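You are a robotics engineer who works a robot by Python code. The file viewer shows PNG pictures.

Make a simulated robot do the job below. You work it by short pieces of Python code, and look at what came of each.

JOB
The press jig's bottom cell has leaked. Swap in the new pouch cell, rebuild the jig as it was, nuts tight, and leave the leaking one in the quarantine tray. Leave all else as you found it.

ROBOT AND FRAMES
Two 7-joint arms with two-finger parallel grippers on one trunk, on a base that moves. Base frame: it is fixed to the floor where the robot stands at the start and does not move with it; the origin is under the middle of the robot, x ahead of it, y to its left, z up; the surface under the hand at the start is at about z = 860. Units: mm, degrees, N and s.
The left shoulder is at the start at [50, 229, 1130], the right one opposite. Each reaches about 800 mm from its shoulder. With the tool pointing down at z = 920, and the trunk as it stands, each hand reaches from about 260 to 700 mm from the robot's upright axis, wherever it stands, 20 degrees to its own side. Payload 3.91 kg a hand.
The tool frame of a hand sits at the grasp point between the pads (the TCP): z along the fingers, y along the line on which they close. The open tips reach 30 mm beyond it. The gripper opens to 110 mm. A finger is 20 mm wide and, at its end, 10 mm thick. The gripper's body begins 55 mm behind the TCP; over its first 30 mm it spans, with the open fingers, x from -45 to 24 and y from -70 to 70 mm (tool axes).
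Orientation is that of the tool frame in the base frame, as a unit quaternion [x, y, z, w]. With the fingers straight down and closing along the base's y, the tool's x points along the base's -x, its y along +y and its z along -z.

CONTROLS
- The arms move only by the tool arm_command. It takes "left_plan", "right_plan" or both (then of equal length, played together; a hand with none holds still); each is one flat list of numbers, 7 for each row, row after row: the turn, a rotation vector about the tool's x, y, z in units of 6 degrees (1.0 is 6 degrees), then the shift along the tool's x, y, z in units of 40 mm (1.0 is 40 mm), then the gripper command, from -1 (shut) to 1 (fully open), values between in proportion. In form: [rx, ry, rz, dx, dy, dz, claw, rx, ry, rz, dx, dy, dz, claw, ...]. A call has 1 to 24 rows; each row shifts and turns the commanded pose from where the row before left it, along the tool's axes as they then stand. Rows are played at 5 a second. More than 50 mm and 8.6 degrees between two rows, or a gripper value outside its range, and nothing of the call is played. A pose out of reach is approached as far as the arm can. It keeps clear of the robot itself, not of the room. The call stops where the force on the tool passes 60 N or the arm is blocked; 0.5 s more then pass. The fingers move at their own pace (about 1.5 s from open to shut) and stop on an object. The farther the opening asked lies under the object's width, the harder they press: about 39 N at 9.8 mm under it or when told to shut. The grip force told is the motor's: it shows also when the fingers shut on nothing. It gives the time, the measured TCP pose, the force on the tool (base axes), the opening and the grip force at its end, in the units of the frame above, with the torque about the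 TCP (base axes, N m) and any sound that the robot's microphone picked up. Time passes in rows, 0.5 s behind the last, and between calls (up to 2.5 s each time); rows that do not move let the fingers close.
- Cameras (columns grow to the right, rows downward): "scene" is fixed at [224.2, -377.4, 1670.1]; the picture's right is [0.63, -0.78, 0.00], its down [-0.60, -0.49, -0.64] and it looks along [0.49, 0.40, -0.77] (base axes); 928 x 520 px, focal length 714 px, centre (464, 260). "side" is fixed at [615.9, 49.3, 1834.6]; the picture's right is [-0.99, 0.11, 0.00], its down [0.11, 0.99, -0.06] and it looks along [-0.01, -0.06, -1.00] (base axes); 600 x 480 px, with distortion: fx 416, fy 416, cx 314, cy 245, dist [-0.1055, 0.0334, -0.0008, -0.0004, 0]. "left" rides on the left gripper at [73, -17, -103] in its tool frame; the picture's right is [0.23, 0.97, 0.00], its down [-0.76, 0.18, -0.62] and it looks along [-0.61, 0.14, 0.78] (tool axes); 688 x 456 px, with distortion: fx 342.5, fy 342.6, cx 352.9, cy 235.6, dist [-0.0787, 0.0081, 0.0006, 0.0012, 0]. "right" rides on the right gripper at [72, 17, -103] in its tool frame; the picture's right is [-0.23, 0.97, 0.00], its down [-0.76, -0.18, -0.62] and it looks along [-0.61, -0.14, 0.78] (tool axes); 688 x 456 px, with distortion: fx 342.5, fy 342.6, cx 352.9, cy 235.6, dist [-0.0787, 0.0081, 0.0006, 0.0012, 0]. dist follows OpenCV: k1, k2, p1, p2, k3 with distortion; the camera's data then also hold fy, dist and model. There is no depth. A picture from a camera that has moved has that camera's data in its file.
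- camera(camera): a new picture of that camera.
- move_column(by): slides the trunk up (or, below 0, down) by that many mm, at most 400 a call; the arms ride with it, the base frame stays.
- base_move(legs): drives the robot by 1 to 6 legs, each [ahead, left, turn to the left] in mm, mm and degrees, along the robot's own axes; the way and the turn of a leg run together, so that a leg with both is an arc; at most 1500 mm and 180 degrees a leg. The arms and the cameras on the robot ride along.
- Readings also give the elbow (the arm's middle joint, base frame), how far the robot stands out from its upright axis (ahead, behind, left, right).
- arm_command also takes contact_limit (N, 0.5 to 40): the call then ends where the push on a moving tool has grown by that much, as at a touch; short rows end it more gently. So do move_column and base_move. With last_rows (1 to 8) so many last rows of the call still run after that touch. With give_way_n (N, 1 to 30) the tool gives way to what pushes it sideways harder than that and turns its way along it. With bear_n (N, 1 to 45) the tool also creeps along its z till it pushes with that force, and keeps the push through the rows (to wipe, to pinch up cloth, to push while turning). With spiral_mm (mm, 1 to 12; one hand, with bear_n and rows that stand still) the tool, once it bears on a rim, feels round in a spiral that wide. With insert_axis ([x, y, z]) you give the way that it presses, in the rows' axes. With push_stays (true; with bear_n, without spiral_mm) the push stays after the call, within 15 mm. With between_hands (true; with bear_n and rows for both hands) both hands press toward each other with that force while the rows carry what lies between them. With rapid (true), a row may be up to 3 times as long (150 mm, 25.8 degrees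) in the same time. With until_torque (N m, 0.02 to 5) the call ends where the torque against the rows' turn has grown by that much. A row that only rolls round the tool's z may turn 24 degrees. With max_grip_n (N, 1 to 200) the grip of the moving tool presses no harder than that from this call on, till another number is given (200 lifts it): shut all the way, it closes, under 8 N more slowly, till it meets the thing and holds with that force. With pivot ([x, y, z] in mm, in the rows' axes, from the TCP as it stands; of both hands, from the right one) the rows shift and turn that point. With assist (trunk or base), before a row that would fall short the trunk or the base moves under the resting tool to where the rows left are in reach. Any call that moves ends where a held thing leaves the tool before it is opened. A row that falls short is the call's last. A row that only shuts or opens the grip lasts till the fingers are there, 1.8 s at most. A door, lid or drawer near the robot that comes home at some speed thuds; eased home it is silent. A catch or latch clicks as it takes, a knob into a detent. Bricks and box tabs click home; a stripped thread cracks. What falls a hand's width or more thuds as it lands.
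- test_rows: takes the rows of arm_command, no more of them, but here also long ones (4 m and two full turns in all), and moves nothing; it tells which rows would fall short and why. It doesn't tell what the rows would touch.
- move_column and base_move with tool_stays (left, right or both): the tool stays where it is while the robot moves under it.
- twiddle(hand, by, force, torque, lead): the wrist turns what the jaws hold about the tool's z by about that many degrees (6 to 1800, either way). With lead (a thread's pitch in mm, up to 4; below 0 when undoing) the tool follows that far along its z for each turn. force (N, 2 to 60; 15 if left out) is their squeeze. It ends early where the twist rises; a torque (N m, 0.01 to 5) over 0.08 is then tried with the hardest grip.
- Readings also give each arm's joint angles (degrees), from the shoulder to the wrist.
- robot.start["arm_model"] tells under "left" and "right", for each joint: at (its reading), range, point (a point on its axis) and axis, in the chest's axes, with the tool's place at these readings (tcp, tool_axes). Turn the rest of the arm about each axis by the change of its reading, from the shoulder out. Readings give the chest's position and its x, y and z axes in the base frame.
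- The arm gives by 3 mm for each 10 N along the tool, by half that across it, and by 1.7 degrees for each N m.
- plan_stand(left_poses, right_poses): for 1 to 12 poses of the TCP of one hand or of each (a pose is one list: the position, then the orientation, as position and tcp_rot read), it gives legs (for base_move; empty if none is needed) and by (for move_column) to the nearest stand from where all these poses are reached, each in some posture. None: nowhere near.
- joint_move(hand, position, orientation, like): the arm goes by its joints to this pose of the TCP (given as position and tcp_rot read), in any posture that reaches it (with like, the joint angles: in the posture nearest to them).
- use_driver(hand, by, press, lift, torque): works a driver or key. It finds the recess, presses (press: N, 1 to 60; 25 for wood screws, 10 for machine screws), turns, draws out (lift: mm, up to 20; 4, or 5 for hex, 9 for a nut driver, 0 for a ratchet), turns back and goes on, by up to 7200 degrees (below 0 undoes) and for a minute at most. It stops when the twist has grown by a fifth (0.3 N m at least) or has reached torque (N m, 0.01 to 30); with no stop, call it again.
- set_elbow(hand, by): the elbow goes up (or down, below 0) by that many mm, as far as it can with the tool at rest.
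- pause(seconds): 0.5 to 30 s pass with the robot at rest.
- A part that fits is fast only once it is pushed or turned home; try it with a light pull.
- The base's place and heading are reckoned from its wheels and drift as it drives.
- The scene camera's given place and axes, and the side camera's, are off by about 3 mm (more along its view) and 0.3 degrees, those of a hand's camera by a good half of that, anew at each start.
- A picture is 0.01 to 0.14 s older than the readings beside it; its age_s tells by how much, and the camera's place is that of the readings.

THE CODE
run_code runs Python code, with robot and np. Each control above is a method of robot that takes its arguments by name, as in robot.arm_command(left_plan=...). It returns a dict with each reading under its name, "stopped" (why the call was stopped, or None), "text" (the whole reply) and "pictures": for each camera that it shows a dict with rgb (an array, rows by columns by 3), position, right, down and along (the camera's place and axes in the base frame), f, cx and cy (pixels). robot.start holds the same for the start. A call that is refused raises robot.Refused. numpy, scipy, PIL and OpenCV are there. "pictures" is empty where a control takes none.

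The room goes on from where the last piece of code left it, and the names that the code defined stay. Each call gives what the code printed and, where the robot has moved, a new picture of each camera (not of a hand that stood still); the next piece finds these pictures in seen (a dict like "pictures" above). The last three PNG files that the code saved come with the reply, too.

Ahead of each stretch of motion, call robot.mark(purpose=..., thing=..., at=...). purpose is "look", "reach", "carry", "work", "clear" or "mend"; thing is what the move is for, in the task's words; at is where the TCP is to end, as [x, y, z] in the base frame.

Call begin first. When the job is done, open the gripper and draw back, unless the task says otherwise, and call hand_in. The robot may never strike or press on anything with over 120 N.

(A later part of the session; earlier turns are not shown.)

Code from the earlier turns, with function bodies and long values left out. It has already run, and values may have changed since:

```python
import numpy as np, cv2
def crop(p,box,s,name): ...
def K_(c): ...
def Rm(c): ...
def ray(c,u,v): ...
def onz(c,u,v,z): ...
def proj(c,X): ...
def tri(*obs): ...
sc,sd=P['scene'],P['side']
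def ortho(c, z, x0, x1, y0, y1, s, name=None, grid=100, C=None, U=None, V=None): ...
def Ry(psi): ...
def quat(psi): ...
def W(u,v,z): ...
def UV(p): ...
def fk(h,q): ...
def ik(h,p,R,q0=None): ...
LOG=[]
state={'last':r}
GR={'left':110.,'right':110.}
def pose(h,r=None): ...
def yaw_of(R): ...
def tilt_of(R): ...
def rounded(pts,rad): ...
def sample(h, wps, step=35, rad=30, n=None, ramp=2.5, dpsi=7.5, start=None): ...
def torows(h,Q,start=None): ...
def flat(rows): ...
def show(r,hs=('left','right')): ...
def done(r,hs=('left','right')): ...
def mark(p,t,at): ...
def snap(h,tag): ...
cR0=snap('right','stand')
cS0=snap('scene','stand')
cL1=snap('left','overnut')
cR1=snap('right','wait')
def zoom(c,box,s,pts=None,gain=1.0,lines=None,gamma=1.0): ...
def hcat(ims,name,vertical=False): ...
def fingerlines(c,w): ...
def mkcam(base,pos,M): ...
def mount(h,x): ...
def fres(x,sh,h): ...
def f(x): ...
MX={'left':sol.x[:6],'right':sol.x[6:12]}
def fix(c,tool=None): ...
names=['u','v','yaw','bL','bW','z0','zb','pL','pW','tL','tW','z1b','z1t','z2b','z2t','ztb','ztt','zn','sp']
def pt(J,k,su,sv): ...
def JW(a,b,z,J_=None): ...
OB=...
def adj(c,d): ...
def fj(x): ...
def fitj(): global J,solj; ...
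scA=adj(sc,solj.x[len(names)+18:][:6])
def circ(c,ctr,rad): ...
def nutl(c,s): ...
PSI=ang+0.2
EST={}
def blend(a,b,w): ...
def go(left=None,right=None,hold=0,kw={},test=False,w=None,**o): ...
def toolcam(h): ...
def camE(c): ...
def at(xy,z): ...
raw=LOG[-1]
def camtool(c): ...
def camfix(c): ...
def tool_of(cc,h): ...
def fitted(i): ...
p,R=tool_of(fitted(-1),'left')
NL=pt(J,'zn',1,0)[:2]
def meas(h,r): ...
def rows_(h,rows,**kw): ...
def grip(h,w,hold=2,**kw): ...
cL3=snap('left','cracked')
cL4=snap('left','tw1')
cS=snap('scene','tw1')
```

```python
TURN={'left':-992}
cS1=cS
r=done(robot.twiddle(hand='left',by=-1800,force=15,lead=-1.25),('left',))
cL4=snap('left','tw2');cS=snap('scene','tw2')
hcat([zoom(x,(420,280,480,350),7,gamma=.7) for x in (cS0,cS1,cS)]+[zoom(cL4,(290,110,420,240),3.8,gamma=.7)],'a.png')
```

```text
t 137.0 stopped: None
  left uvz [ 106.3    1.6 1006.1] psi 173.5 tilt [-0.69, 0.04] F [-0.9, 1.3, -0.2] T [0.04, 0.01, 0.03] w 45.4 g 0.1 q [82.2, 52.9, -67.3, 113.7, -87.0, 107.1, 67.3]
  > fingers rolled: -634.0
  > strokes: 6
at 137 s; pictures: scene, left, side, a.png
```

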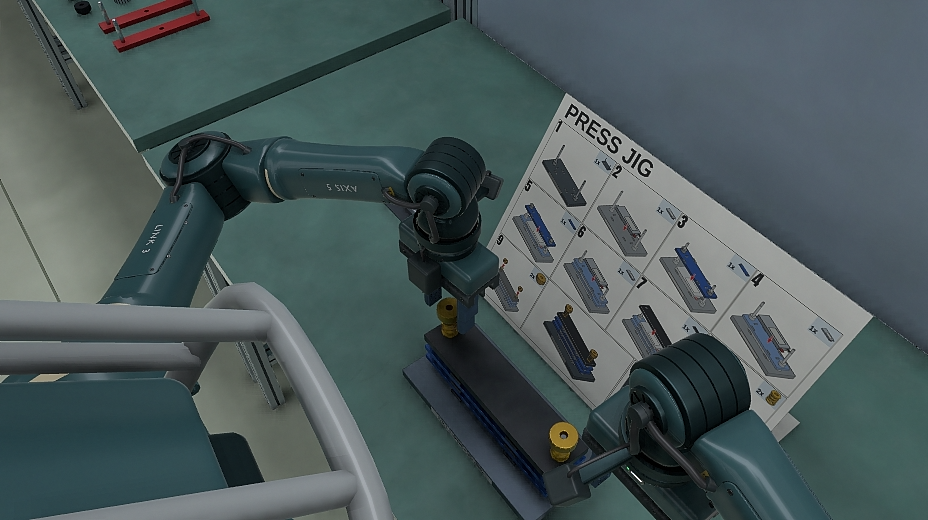

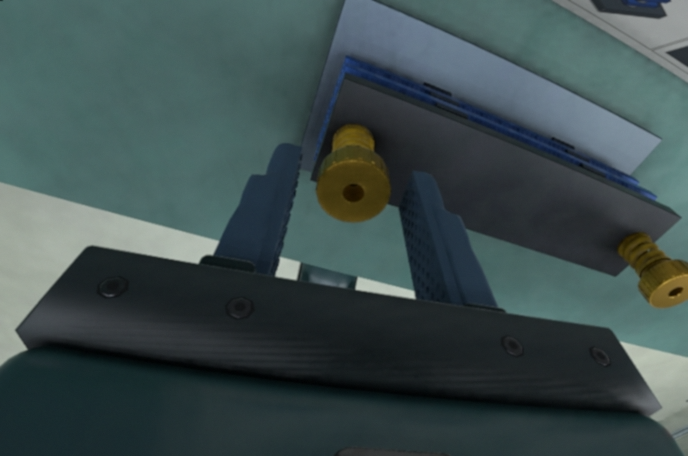

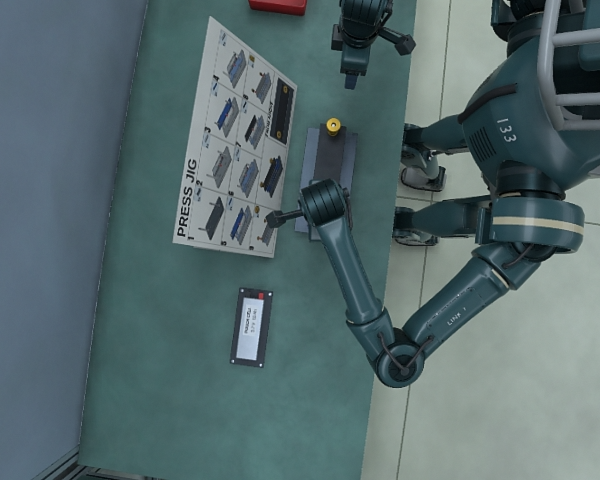

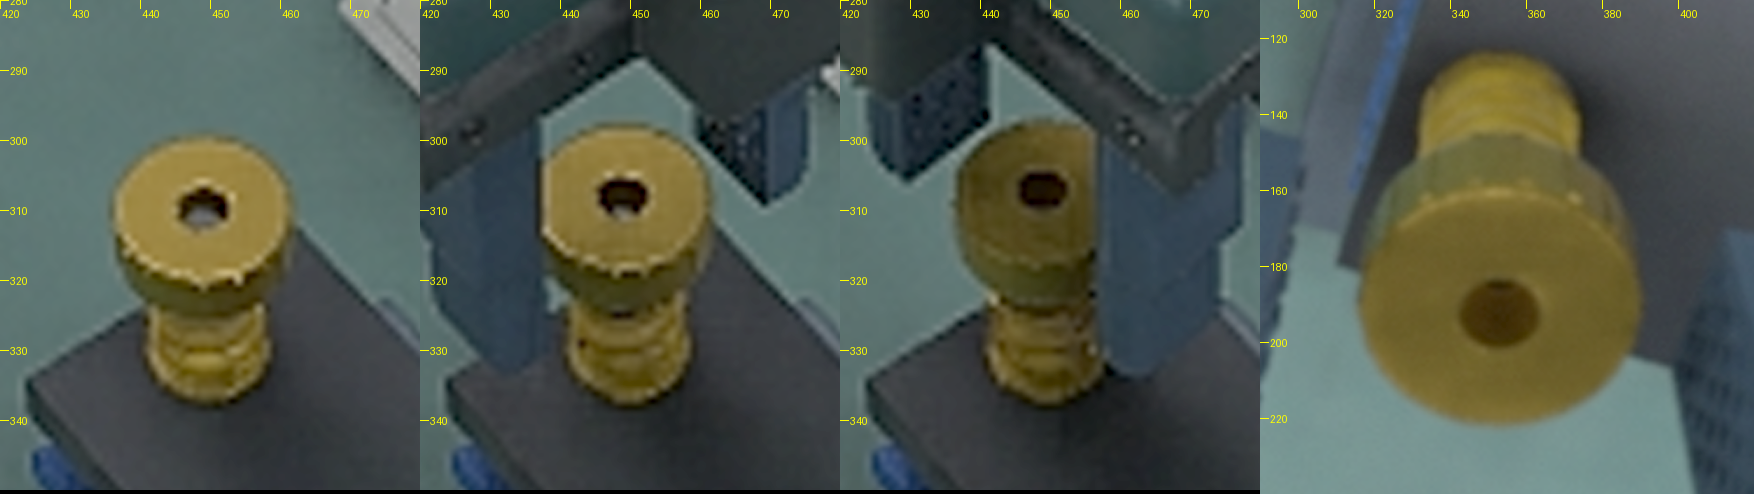

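```python
import time
t0=time.time()
TURN['left']+=-634
r=done(robot.twiddle(hand='left',by=-1800,force=25,lead=-1.25),('left',))
print(time.time()-t0)
cL4=snap('left','tw3');cS=snap('scene','tw3')
hcat([zoom(x,(420,280,480,350),7,gamma=.7) for x in (cS0,cS)]+[zoom(cL4,(290,110,420,240),3.8,gamma=.7)],'a.png')
```

```text
t 201.9 stopped: None
  left uvz [ 106.2    1.2 1007.8] psi -107.7 tilt [-0.85, -0.2] F [0.0, 0.3, 0.7] T [0.0, 0.02, 0.02] w 44.2 g 0.0 q [79.6, 50.9, -60.3, 112.7, -86.9, 112.4, 146.6]
  > fingers rolled: -800.0
  > strokes: 6
61.19842314720154
at 202 s; pictures: scene, left, side, a.png
```

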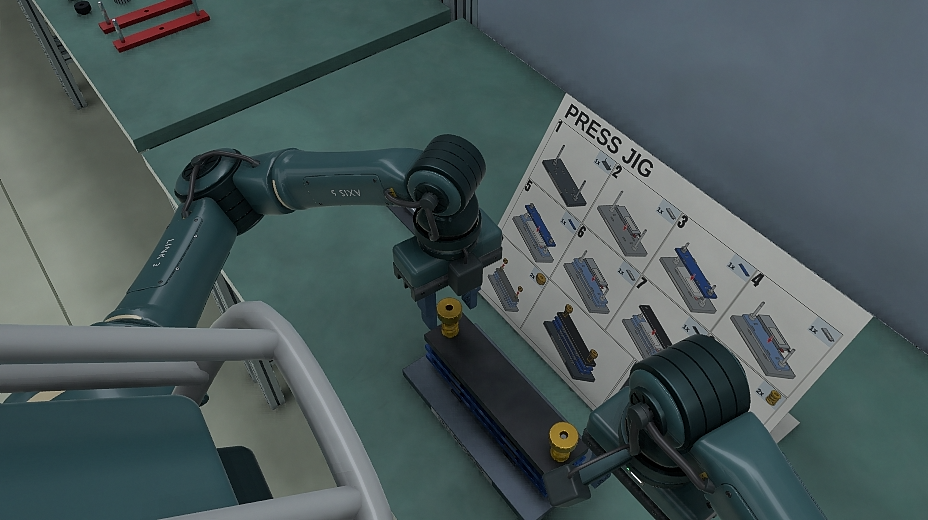

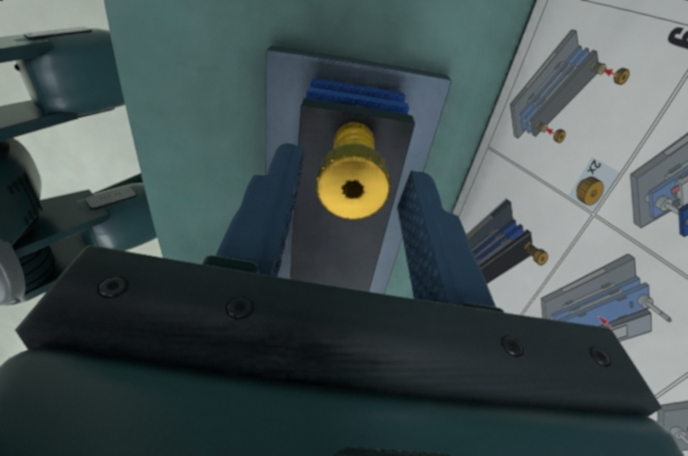

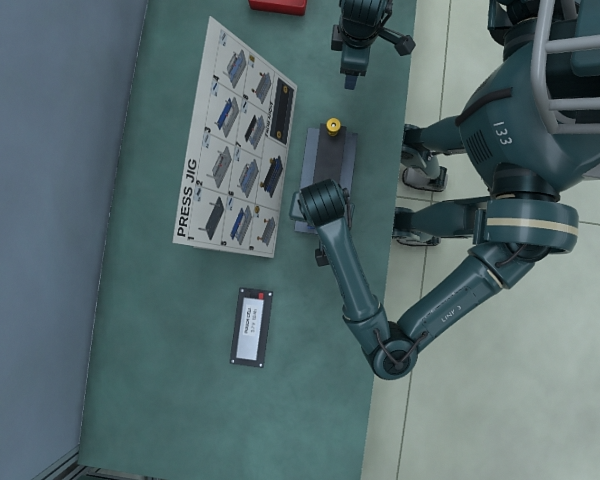

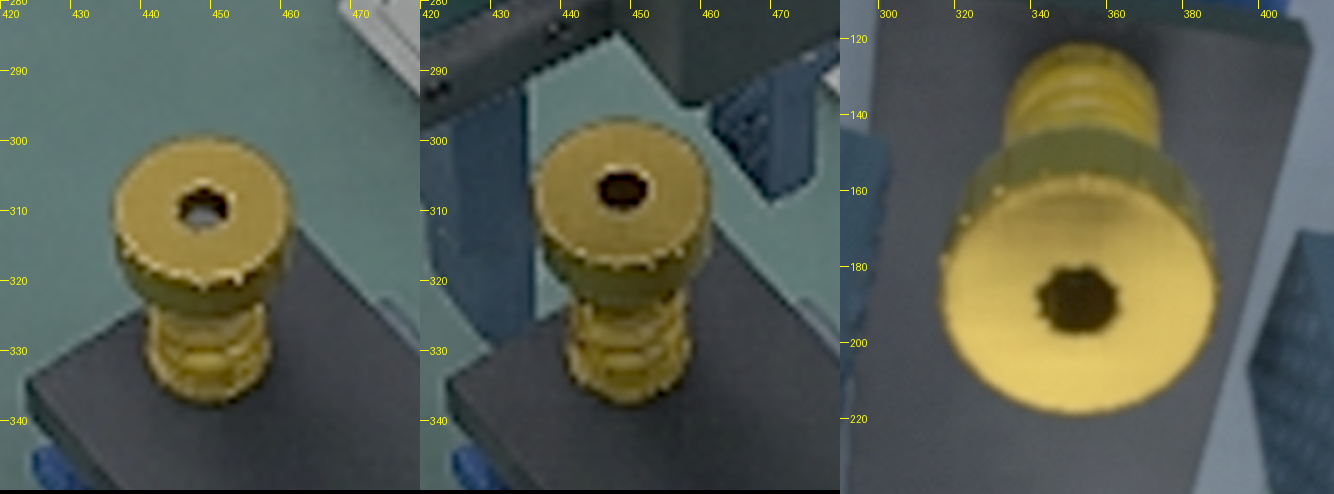

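```python
print(r['text'])
def dark_center(c,u,v,rad=16,thr=None):
    a=c['rgb'].astype(float)[...,0];y,x=np.mgrid[:a.shape[0],:a.shape[1]];m=(x-u)**2+(y-v)**2<rad**2
    lo,hi=np.percentile(a[m],[5,90]);w=np.clip(((lo+hi)/2-a)/(hi-lo)*3+.5,0,1)*m
    return (w*x).sum()/w.sum(),(w*y).sum()/w.sum()
for c in LOG:
    if c['hand']=='left' and c['tag'] in('tw1','tw2','tw3'):
        u,v=dark_center(c,353,191);cc=camfix(c);rr=ray(cc,u,v);A=np.c_[rr,[0,0,-1.]]
        s=np.linalg.lstsq(A,at(NL,0)-cc['position'],rcond=None)[0]
        print(c['tag'],round(u,1),round(v,1),'nut z',s[1],UV(cc['position']+s[0]*rr))
    if c['hand']=='scene' and c['tag']!='stand':
        u,v=dark_center(c,449,307,7);rr=ray(scA,u,v);s=np.linalg.lstsq(np.c_[rr,[0,0,-1.]],at(NL,0)-scA['position'],rcond=None)[0];print('scene',c['tag'],u,v,s[1])
cT2=[c for c in LOG if c['hand']=='left' and c['tag']=='tw2'][0]
zoom(cT2,(600,190,688,320),8,gamma=.7).save('a.png')
```

```text
clock: 201.9
left_position: [594.0, -47.0, 1007.8]
left_tcp_rot: [0.807, 0.59, -0.007, -0.003]
left_force: [0.0, 0.3, 0.7]
left_mean force: [-0.01, 0.06, -0.05]
left_ft_torque: [0.0, 0.02, 0.02]
left_gripper_width: 44.2
left_grip_force: 0.0
left_joint angles: [79.6, 50.9, -60.3, 112.7, -86.9, 112.4, 146.6]
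left_elbow: [500.4, 214.2, 1083.7]
right_position: [502.3, -340.5, 1057.7]
right_tcp_rot: [0.117, 0.993, -0.002, -0.001]
right_force: [0.5, 0.4, 0.4]
right_mean force: [0.03, -0.21, 0.11]
right_ft_torque: [0.03, 0.02, -0.01]
right_gripper_width: 70.3
right_grip_force: 0.0
right_joint angles: [103.2, 29.5, -79.5, 107.4, -73.6, 102.7, -99.3]
right_elbow: [373.0, -601.1, 1179.1]
trunk travel left (down, up): [-330.0, 173.0]
robot x, y, heading: [143.2, -169.8, -13.4]
stands out: [468.0, 295.0, 529.0, 425.0]
chest position: [145.3, -171.1, 1110.7]
chest axes: [[0.9725, -0.2331, 0.0], [0.2331, 0.9725, 0.0], [0.0, 0.0, 1.0]]
fingers rolled: -800.0
strokes: 6
tw1 354.6 191.3 nut z 985.164710703325 [106.3   1.6 985.2]
scene tw1 448.96793349168644 307.9851543942993 985.6109490757912
tw2 352.8 192.5 nut z 989.1485760366703 [106.2   1.4 989.1]
scene tw2 448.88577023498704 307.1909268929504 987.2089391408098
tw3 352.5 188.8 nut z 986.8152681320345 [106.2   0.9 986.8]
scene tw3 448.87701928087534 307.2450929303456 987.1012053614133
at 202 s; pictures: a.png
```

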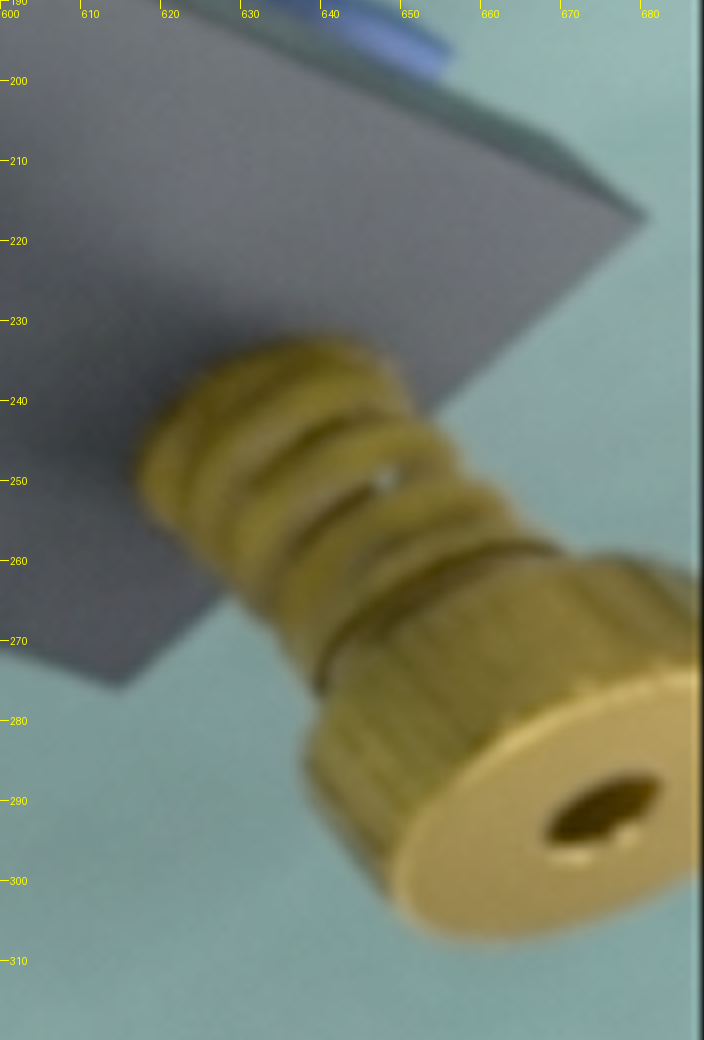

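```python
def in_tool(h,u,v,zt):
    c=toolcam(h);rr=ray(c,u,v);return c['position']+rr*(zt-c['position'][2])/rr[2]
def sync(h,r=None): EST[h]=meas(h,r or state['last']);return EST[h]
p,R=sync('left')
nt=in_tool('left',352.5,188.8,p[2]-987.1);print(nt,UV(p+R@nt))
psiL=yaw_of(R)
EST['left']=(0.5*(p+at(NL,987.1)-R@nt),R)
mark('carry','left nut',at(NL,1030))
go(left=[(at(NL,1004),psiL,36)],step=2.5,ramp=0)
r=grip('left',0,max_grip_n=20)
print(r['left_mean force'])
sync('left');print(UV(EST['left'][0]))
```

```text
[ 0.1 -0.  20.6] [106.4   0.8 987.1]
t 202.8 stopped: None
  left uvz [ 106.2    1.2 1004.5] psi -107.7 tilt [-0.04, 0.25] F [-0.5, -0.3, -0.4] T [0.01, -0.01, 0.01] w 36.2 g 0.1 q [83.1, 51.8, -64.8, 113.2, -86.0, 110.0, 146.8]
  > left joints allow a turn about the tool's z of: [320.0, -20.0]
   left rows 2 meas-target [-0.4  0.   0.7] tcp-target [-0.  -0.1  0.5] rot [0.19, 0.11, 0.02]
t 204.0 stopped: None
  left uvz [ 106.3    1.  1004.4] psi -107.7 tilt [-0.04, 0.25] F [0.3, 0.1, 0.4] T [0.02, 0.02, 0.03] w 29.0 g 19.0 q [83.1, 51.8, -64.8, 113.2, -86.0, 110.1, 146.8]
  > left joints allow a turn about the tool's z of: [320.0, -20.0]
[-0.22, 0.22, -0.1]
[ 106.     1.2 1004.6]
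at 204 s; pictures: scene, left, side
```

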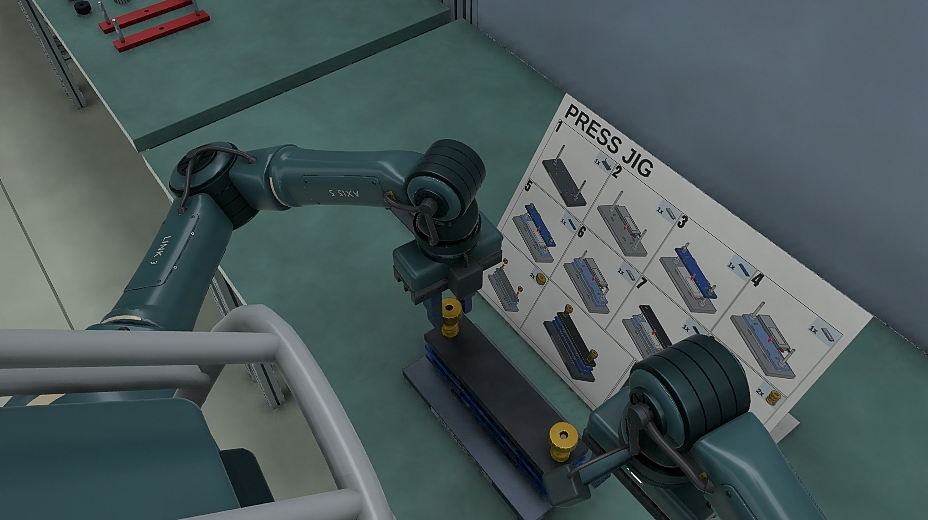

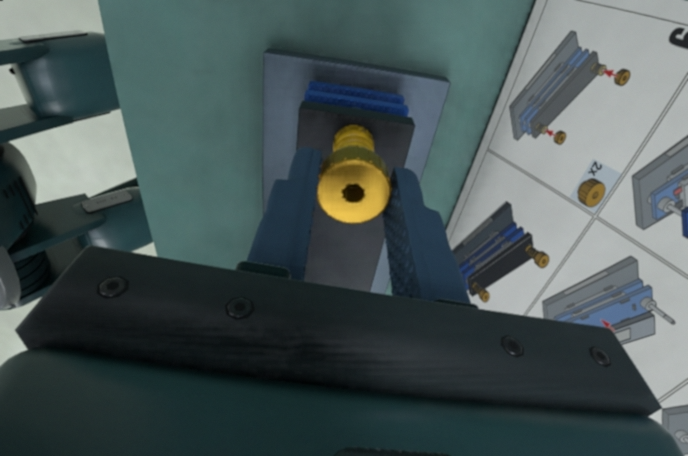

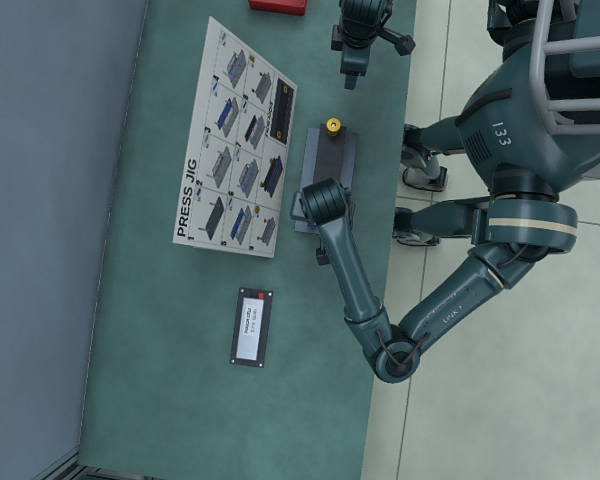

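```python
cNL=snap('left','nutheld');NUTL_grip=EST['left']
r=go(left=[(at(EST['left'][0],1030),psiL,0)],step=3,ramp=2,kw=dict(contact_limit=6),hold=2)
print(r.get('left_mean force'))
cL=snap('left','lift');cS=snap('scene','lift')
hcat([zoom(x,(420,270,480,350),7,gamma=.7) for x in (cS0,cS)]+[zoom(cL,(290,90,420,240),3.8,gamma=.7)],'a.png')
```

```text
t 205.0 stopped: stopped in row 2 (left hand): the force on the tool changed by as much as was asked; the commanded pose now lies on the row's line, as far along as the tool got
  left uvz [ 106.3    1.1 1004.4] psi -107.7 tilt [-0.04, 0.25] F [-0.4, -0.4, 1.6] T [-0.05, -0.01, -0.02] w 29.0 g 18.5 q [82.4, 52.2, -65.3, 113.5, -86.7, 109.2, 146.6]
  > left joints allow a turn about the tool's z of: [310.0, -20.0]
  > stopped in row 2 (left hand): the force on the tool changed by as much as was asked; the commanded pose now lies on the row's line, as far along as the tool got
   left rows 13 meas-target [  0.    0.1 -25.3] tcp-target [  0.3  -0.1 -25.6] rot [0.17, 0.17, 0.02]
None
at 205 s; pictures: scene, side, a.png
```

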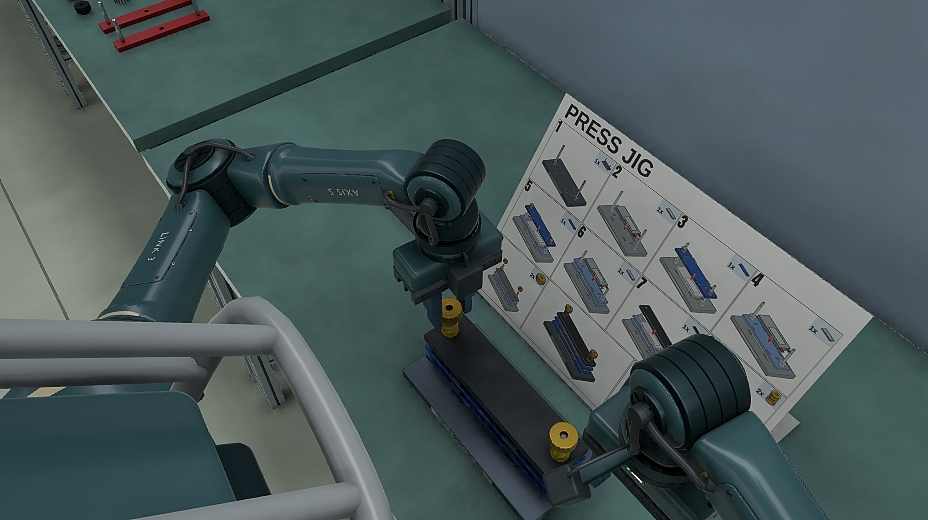

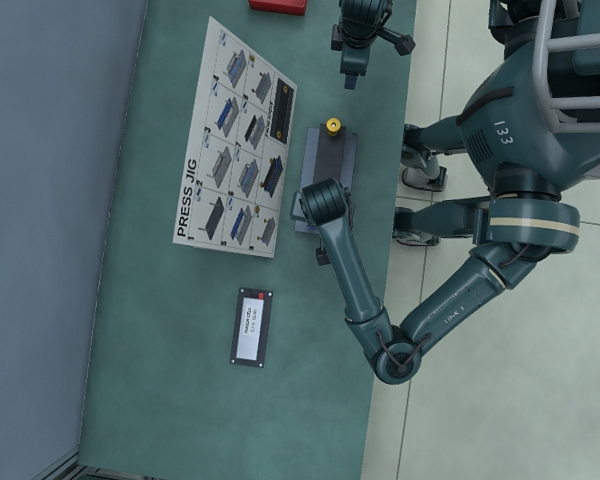

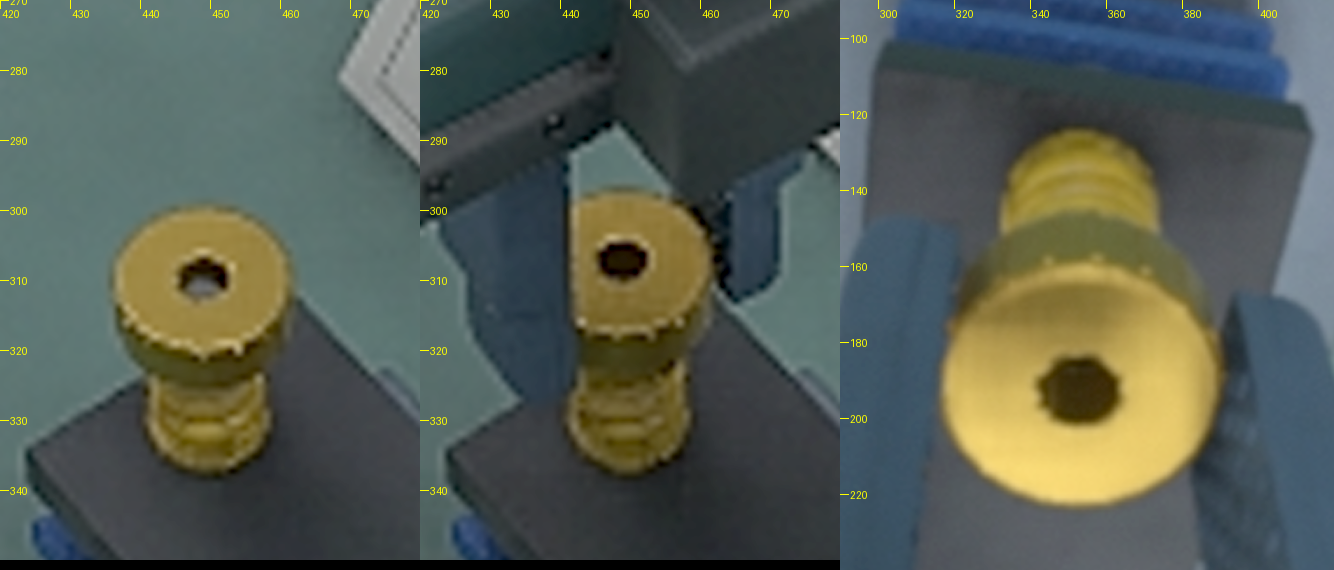

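```python
print(r['chest position'])
r=rows_('left',[[0,0,0,0,0,-1.25/40,-1]]*2+[[0]*6+[-1]]*3)
print(r.get('left_mean force'),r['chest position'])
cS=snap('scene','pull');print(dark_center(cS,449,306.5,7))
```

```text
[144.8, -171.7, 1114.6]
t 206.1 stopped: None
  left uvz [ 105.6    1.7 1007.1] psi -107.7 tilt [-0.14, 0.19] F [-1.3, -1.7, -0.4] T [-0.07, 0.06, 0.02] w 29.0 g 19.1 q [86.8, 52.7, -68.8, 112.9, -84.2, 108.1, 146.4]
  > left joints allow a turn about the tool's z of: [310.0, -20.0]
[-1.85, -1.6, -2.85] [144.5, -173.0, 1107.1]
(np.float64(448.8946268656716), np.float64(306.01462686567163))
at 206 s; pictures: scene, side
```

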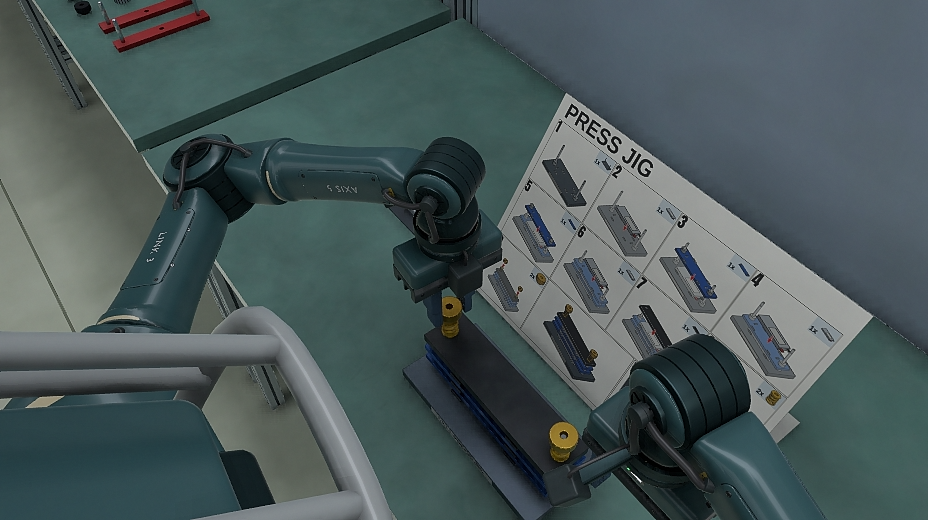

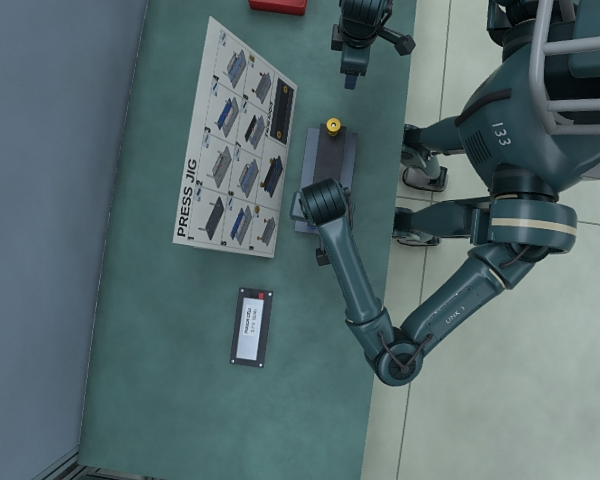

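```python
sync('left')
r=go(left=[(at(NL,1030),psiL+360,0)],step=6,ramp=1.5,kw=dict(contact_limit=15))
PK={'nutL':W(180,25,0)[:2],'sprL':W(180,-50,0)[:2],'nutR':W(-170,25,0)[:2],'sprR':W(-170,-50,0)[:2]}
if not r['stopped']:
    cS=snap('scene','nutoff');cR=snap('right','nutoff')
    print(r['left_gripper_width'])
    hcat([zoom(x,(420,270,480,350),7,gamma=.7) for x in (cS0,cS)],'a.png')
    mark('carry','left nut',at(PK['nutL'],898))
    r=go(left=[(at(PK['nutL'],1030),215,0),(at(PK['nutL'],912),166.7,0)],step=25,rad=35)
```

```text
t 207.7 stopped: None
  left uvz [ 106.7   -0.6 1029.8] psi -107.7 tilt [0.32, -0.05] F [-0.5, 0.4, -0.2] T [-0.01, 0.01, -0.01] w 29.0 g 18.5 q [98.2, 53.6, -77.6, 112.0, -78.5, 105.6, 146.1]
  > left joints allow a turn about the tool's z of: [320.0, -20.0]
   left rows 5 meas-target [ 0.7 -1.6  0.7] tcp-target [ 0.4 -2.  -0.2] rot [0.09, -0.45, 0.01]
29.0
t 210.9 stopped: None
  left uvz [180.6  25.6 910.4] psi 167.1 tilt [0.11, -0.01] F [0.4, 0.2, -1.0] T [0.01, 0.04, -0.02] w 29.0 g 19.0 q [80.6, 63.2, -80.1, 108.4, -93.6, 92.8, 45.2]
  > left joints allow a turn about the tool's z of: [210.0, -120.0]
   left rows 14 meas-target [ 1.8  0.3 -2. ] tcp-target [ 0.6  0.6 -1.6] rot [-0.01, -0.03, 0.31]
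at 211 s; pictures: scene, left, side, a.png
```

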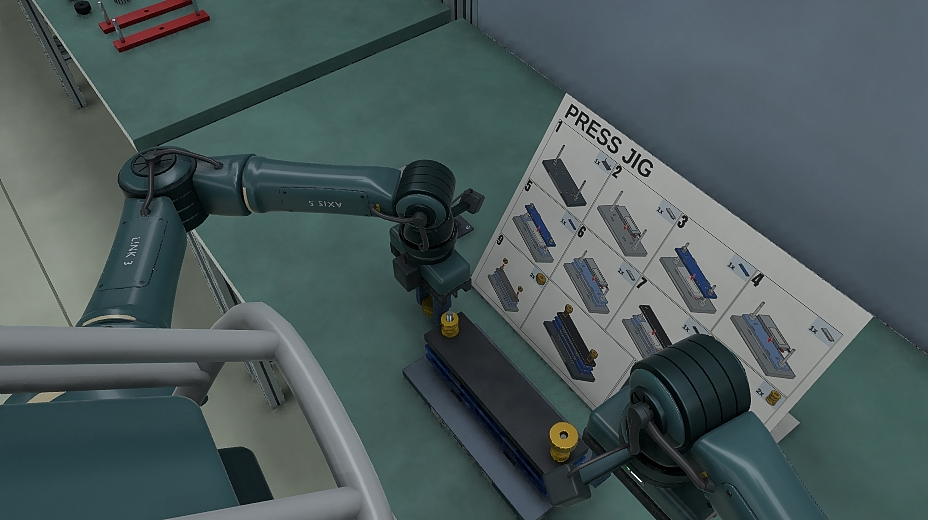

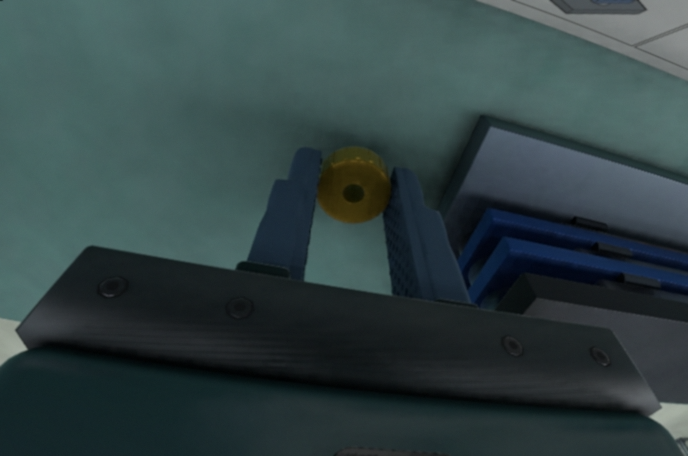

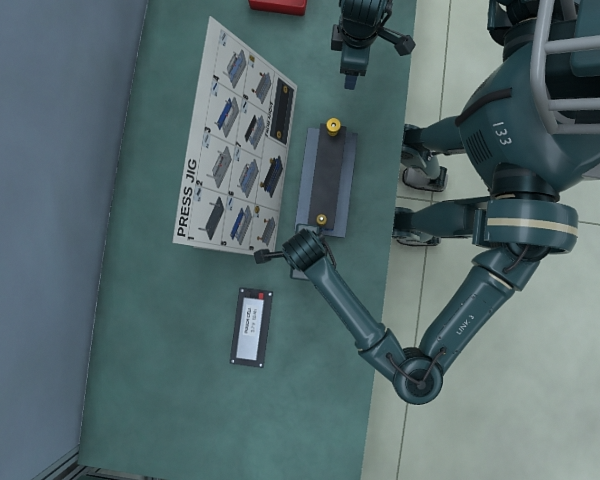

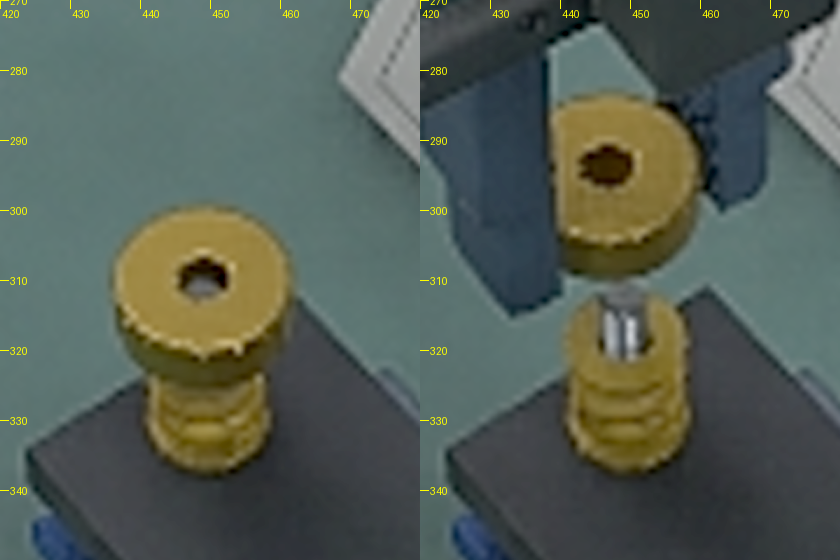

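```python
c=snap('left','nutpark0')
r=go(left=[(at(PK['nutL'],890),166.7,0)],step=3,ramp=0,kw=dict(contact_limit=4))
c=snap('left','nutpark');print(dark_center(c,353,193),dark_center(cNL,353,193))
cS=snap('scene','nutpark')
def zon(c,u,v,xy):
    rr=ray(c,u,v);s=np.linalg.lstsq(np.c_[rr,[0,0,-1.]],at(xy,0)-c['position'],rcond=None)[0];return s[1]
zoom(cS,(420,290,480,350),12,gamma=.7,lines=[circ(scA,at(NL,z),rad) for z,rad in((939.5,10),(965,10),(978,4))]).save('a.png')
```

```text
t 213.0 stopped: stopped in row 7 (left hand): the force on the tool changed by as much as was asked; the commanded pose now lies on the row's line, as far along as the tool got
  left uvz [179.   26.2 894.3] psi 166.6 tilt [-0.13, -0.1] F [0.1, -0.4, 0.6] T [0.01, 0.01, -0.01] w 29.0 g 18.5 q [78.8, 62.9, -80.8, 108.3, -95.1, 90.8, 45.1]
  > left joints allow a turn about the tool's z of: [210.0, -120.0]
  > stopped in row 7 (left hand): the force on the tool changed by as much as was asked; the commanded pose now lies on the row's line, as far along as the tool got
   left rows 7 meas-target [-0.5  0.6  4.9] tcp-target [-1.   1.2  4.3] rot [0.02, 0.04, -0.02]
(np.float64(353.1054785178449), np.float64(192.9218004091839)) (np.float64(352.7777991250887), np.float64(191.63074899503428))
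at 213 s; pictures: scene, left, side, a.png
```

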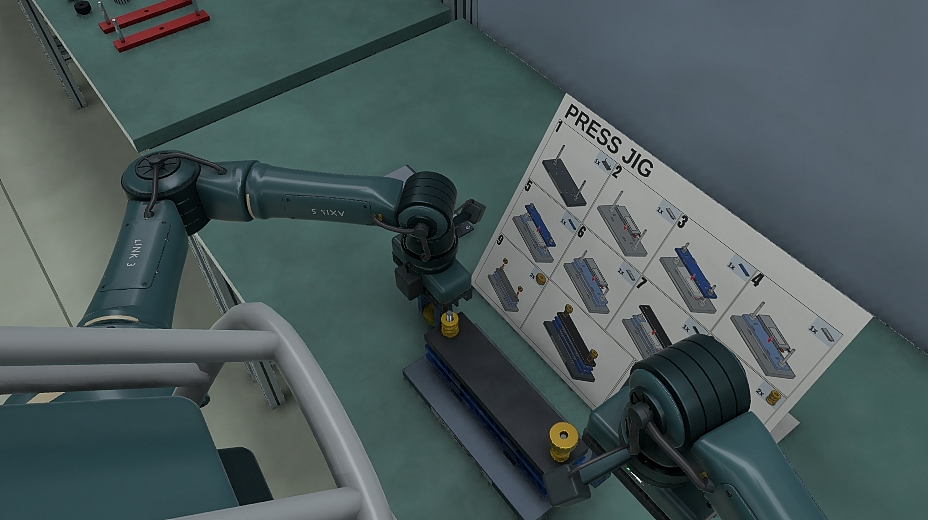

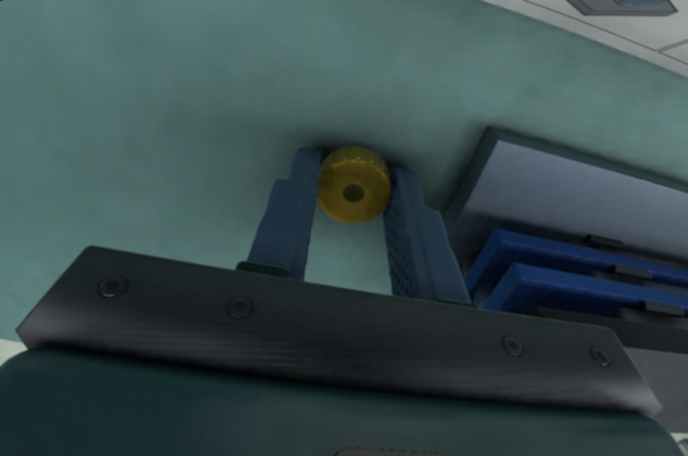

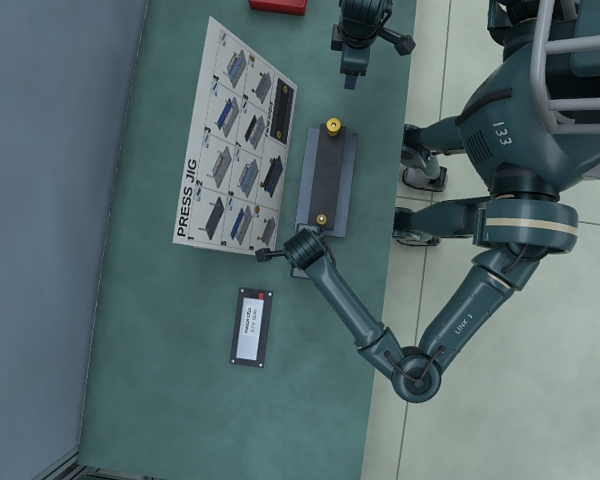

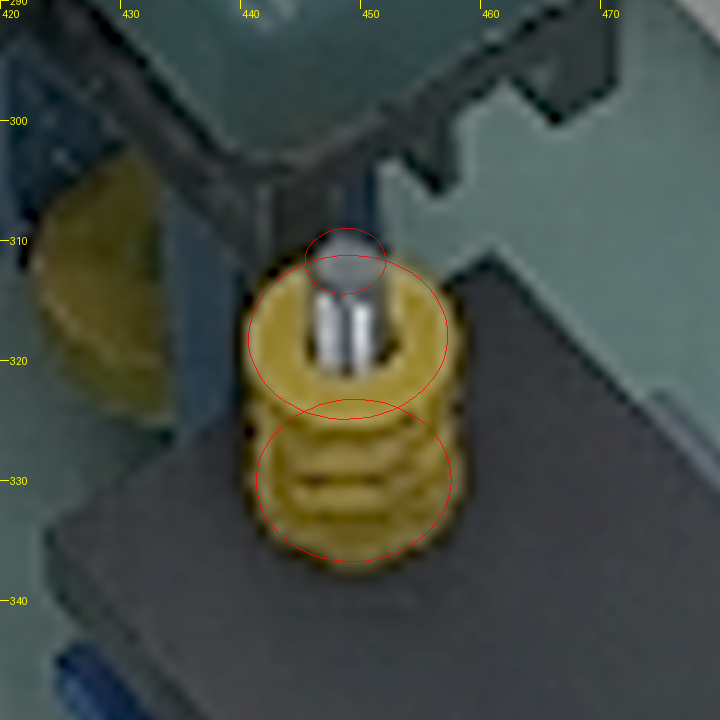

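```python
tc=toolcam('left')
def on_x(u,v,x):
    rr=ray(tc,u,v);return tc['position']+rr*(x-tc['position'][0])/rr[0]
for uv in [(93,247),(608,327),(16,330),(662,408),(240,265),(293,270),(437,299),(476,304),(276,181),(438,212)]:
    print(uv,'x=24',on_x(*uv,24),'z=-55',in_tool('left',*uv,-55),'x=10',on_x(*uv,10))
cD=snap('side','nutpark');cR=snap('right','nutpark')
sdA=adj(sd,solj.x[len(names)+36:][:6])
zoom(cD,(270,195,350,295),9,gamma=.7).save('a.png')
zoom(cS,(380,220,490,345),8,gamma=.6).save('b.png')
```

```text
(93, 247) x=24 [ 24.  -52.2 -57.6] z=-55 [ 21.2 -54.4 -55. ] x=10 [ 10.  -63.  -44.6]
(608, 327) x=24 [ 24.   53.  -56.8] z=-55 [ 22.1  55.7 -55. ] x=10 [ 10.   73.8 -43.5]
(16, 330) x=24 [ 24.  -53.1 -75.5] z=-55 [-13.4 -82.6 -55. ] x=10 [ 10.  -64.2 -67.8]
(662, 408) x=24 [ 24.   53.5 -75.3] z=-55 [-12.7 108.5 -55. ] x=10 [ 10.   74.5 -67.5]
(240, 265) x=24 [ 24.  -26.7 -55.7] z=-55 [ 23.3 -26.9 -55. ] x=10 [ 10.  -29.8 -42.1]
(293, 270) x=24 [ 24.  -17.  -54.7] z=-55 [ 24.3 -17.  -55. ] x=10 [ 10.  -17.2 -40.8]
(437, 299) x=24 [ 24.   11.7 -56.1] z=-55 [ 22.8  12.4 -55. ] x=10 [ 10.   20.1 -42.7]
(476, 304) x=24 [ 24.   20.3 -55.8] z=-55 [ 23.1  21.  -55. ] x=10 [ 10.   31.3 -42.3]
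(276, 181) x=24 [ 24.  -25.6 -24.4] z=-55 [ 42.6 -21.9 -55. ] x=10 [ 10.  -28.4  -1.3]
(438, 212) x=24 [ 24.   18.6 -23.6] z=-55 [ 42.9   4.4 -55. ] x=10 [10.  29.1 -0.3]
at 213 s; pictures: a.png, b.png
```

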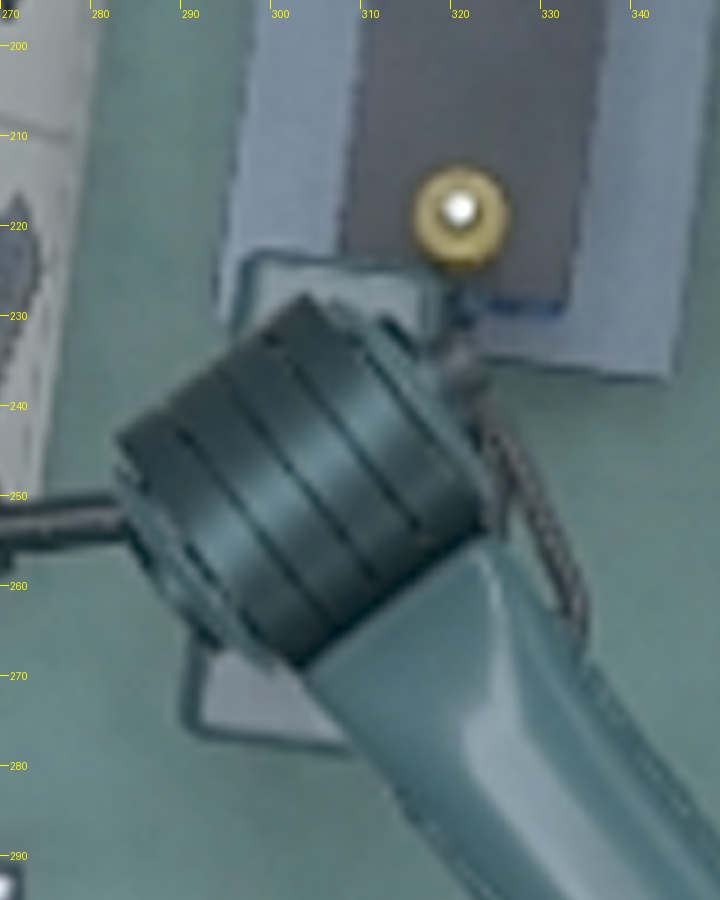

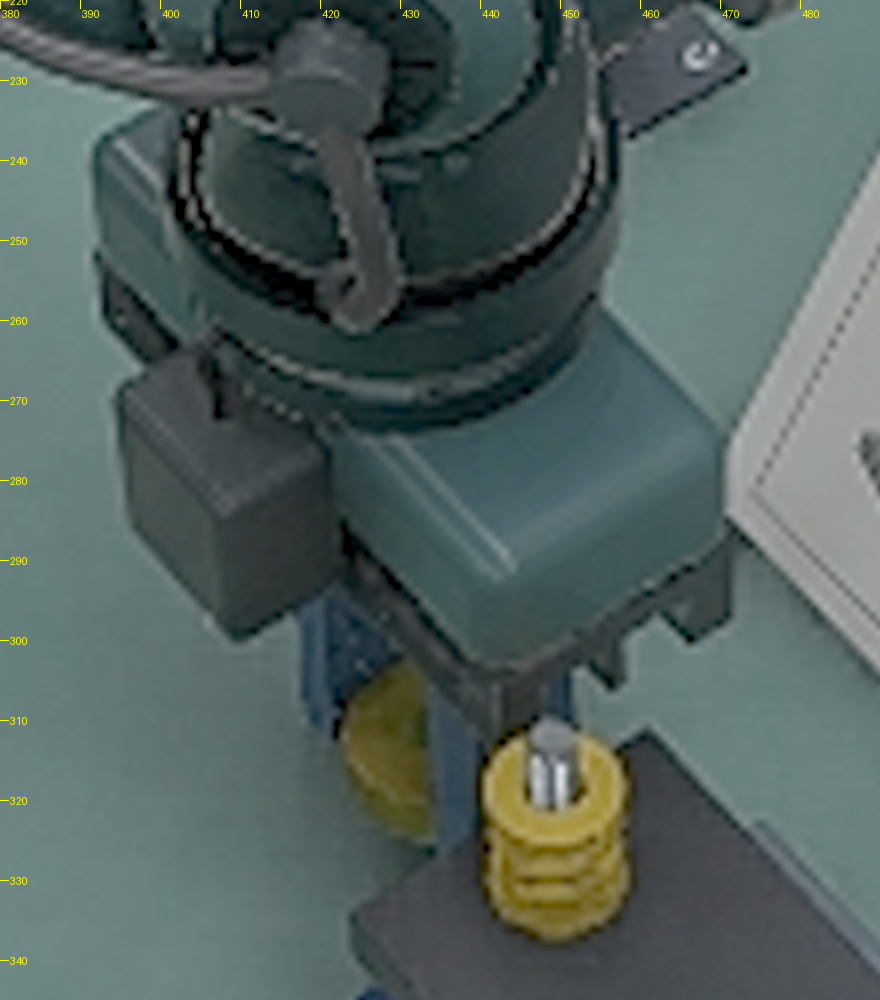

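```python
PK['nutL']=EST['left'][0][:2].copy();PKZ={'nutL':895.0}
mark('clear','left nut',at(PK['nutL'],1020))
grip('left',42,hold=0)
c=snap('left','nutreleased');print(dark_center(c,353,193))
mark('reach','left spring',at(NL,975))
r=go(left=[(at(PK['nutL'],950),166.7,42),(at(PK['nutL'],1025),130,42),(at(NL,1025),85,38),(at(NL,975),76.7,36)],step=28,rad=28)
c=camE(snap('left','atspring'))
zoom(c,(280,120,430,290),6,lines=[circ(c,at(NL,z),rad) for z,rad in((939.5,10),(964.5,10),(977,4))],gamma=.7).save('a.png')
```

```text
t 213.6 stopped: None
  left uvz [179.1  26.2 894.2] psi 166.6 tilt [-0.13, -0.1] F [0.2, 1.1, 0.5] T [0.04, -0.01, 0.0] w 42.3 g 0.0 q [78.8, 62.9, -80.8, 108.3, -95.1, 90.8, 45.1]
  > left joints allow a turn about the tool's z of: [210.0, -120.0]
(np.float64(353.4381833473508), np.float64(193.11231745546297))
t 217.5 stopped: None
  left uvz [102.8   1.6 973.2] psi 76.4 tilt [0.09, 0.07] F [0.8, -0.3, 0.6] T [0.0, -0.02, -0.02] w 37.0 g 0.0 q [84.6, 54.4, -74.7, 115.4, -88.3, 101.2, -29.3]
  > left joints allow a turn about the tool's z of: [140.0, -200.0]
   left rows 16 meas-target [-2.4  0.2 -1. ] tcp-target [-3.4  0.3 -1.8] rot [0.09, -0.21, -0.21]
at 218 s; pictures: scene, left, side, a.png
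```

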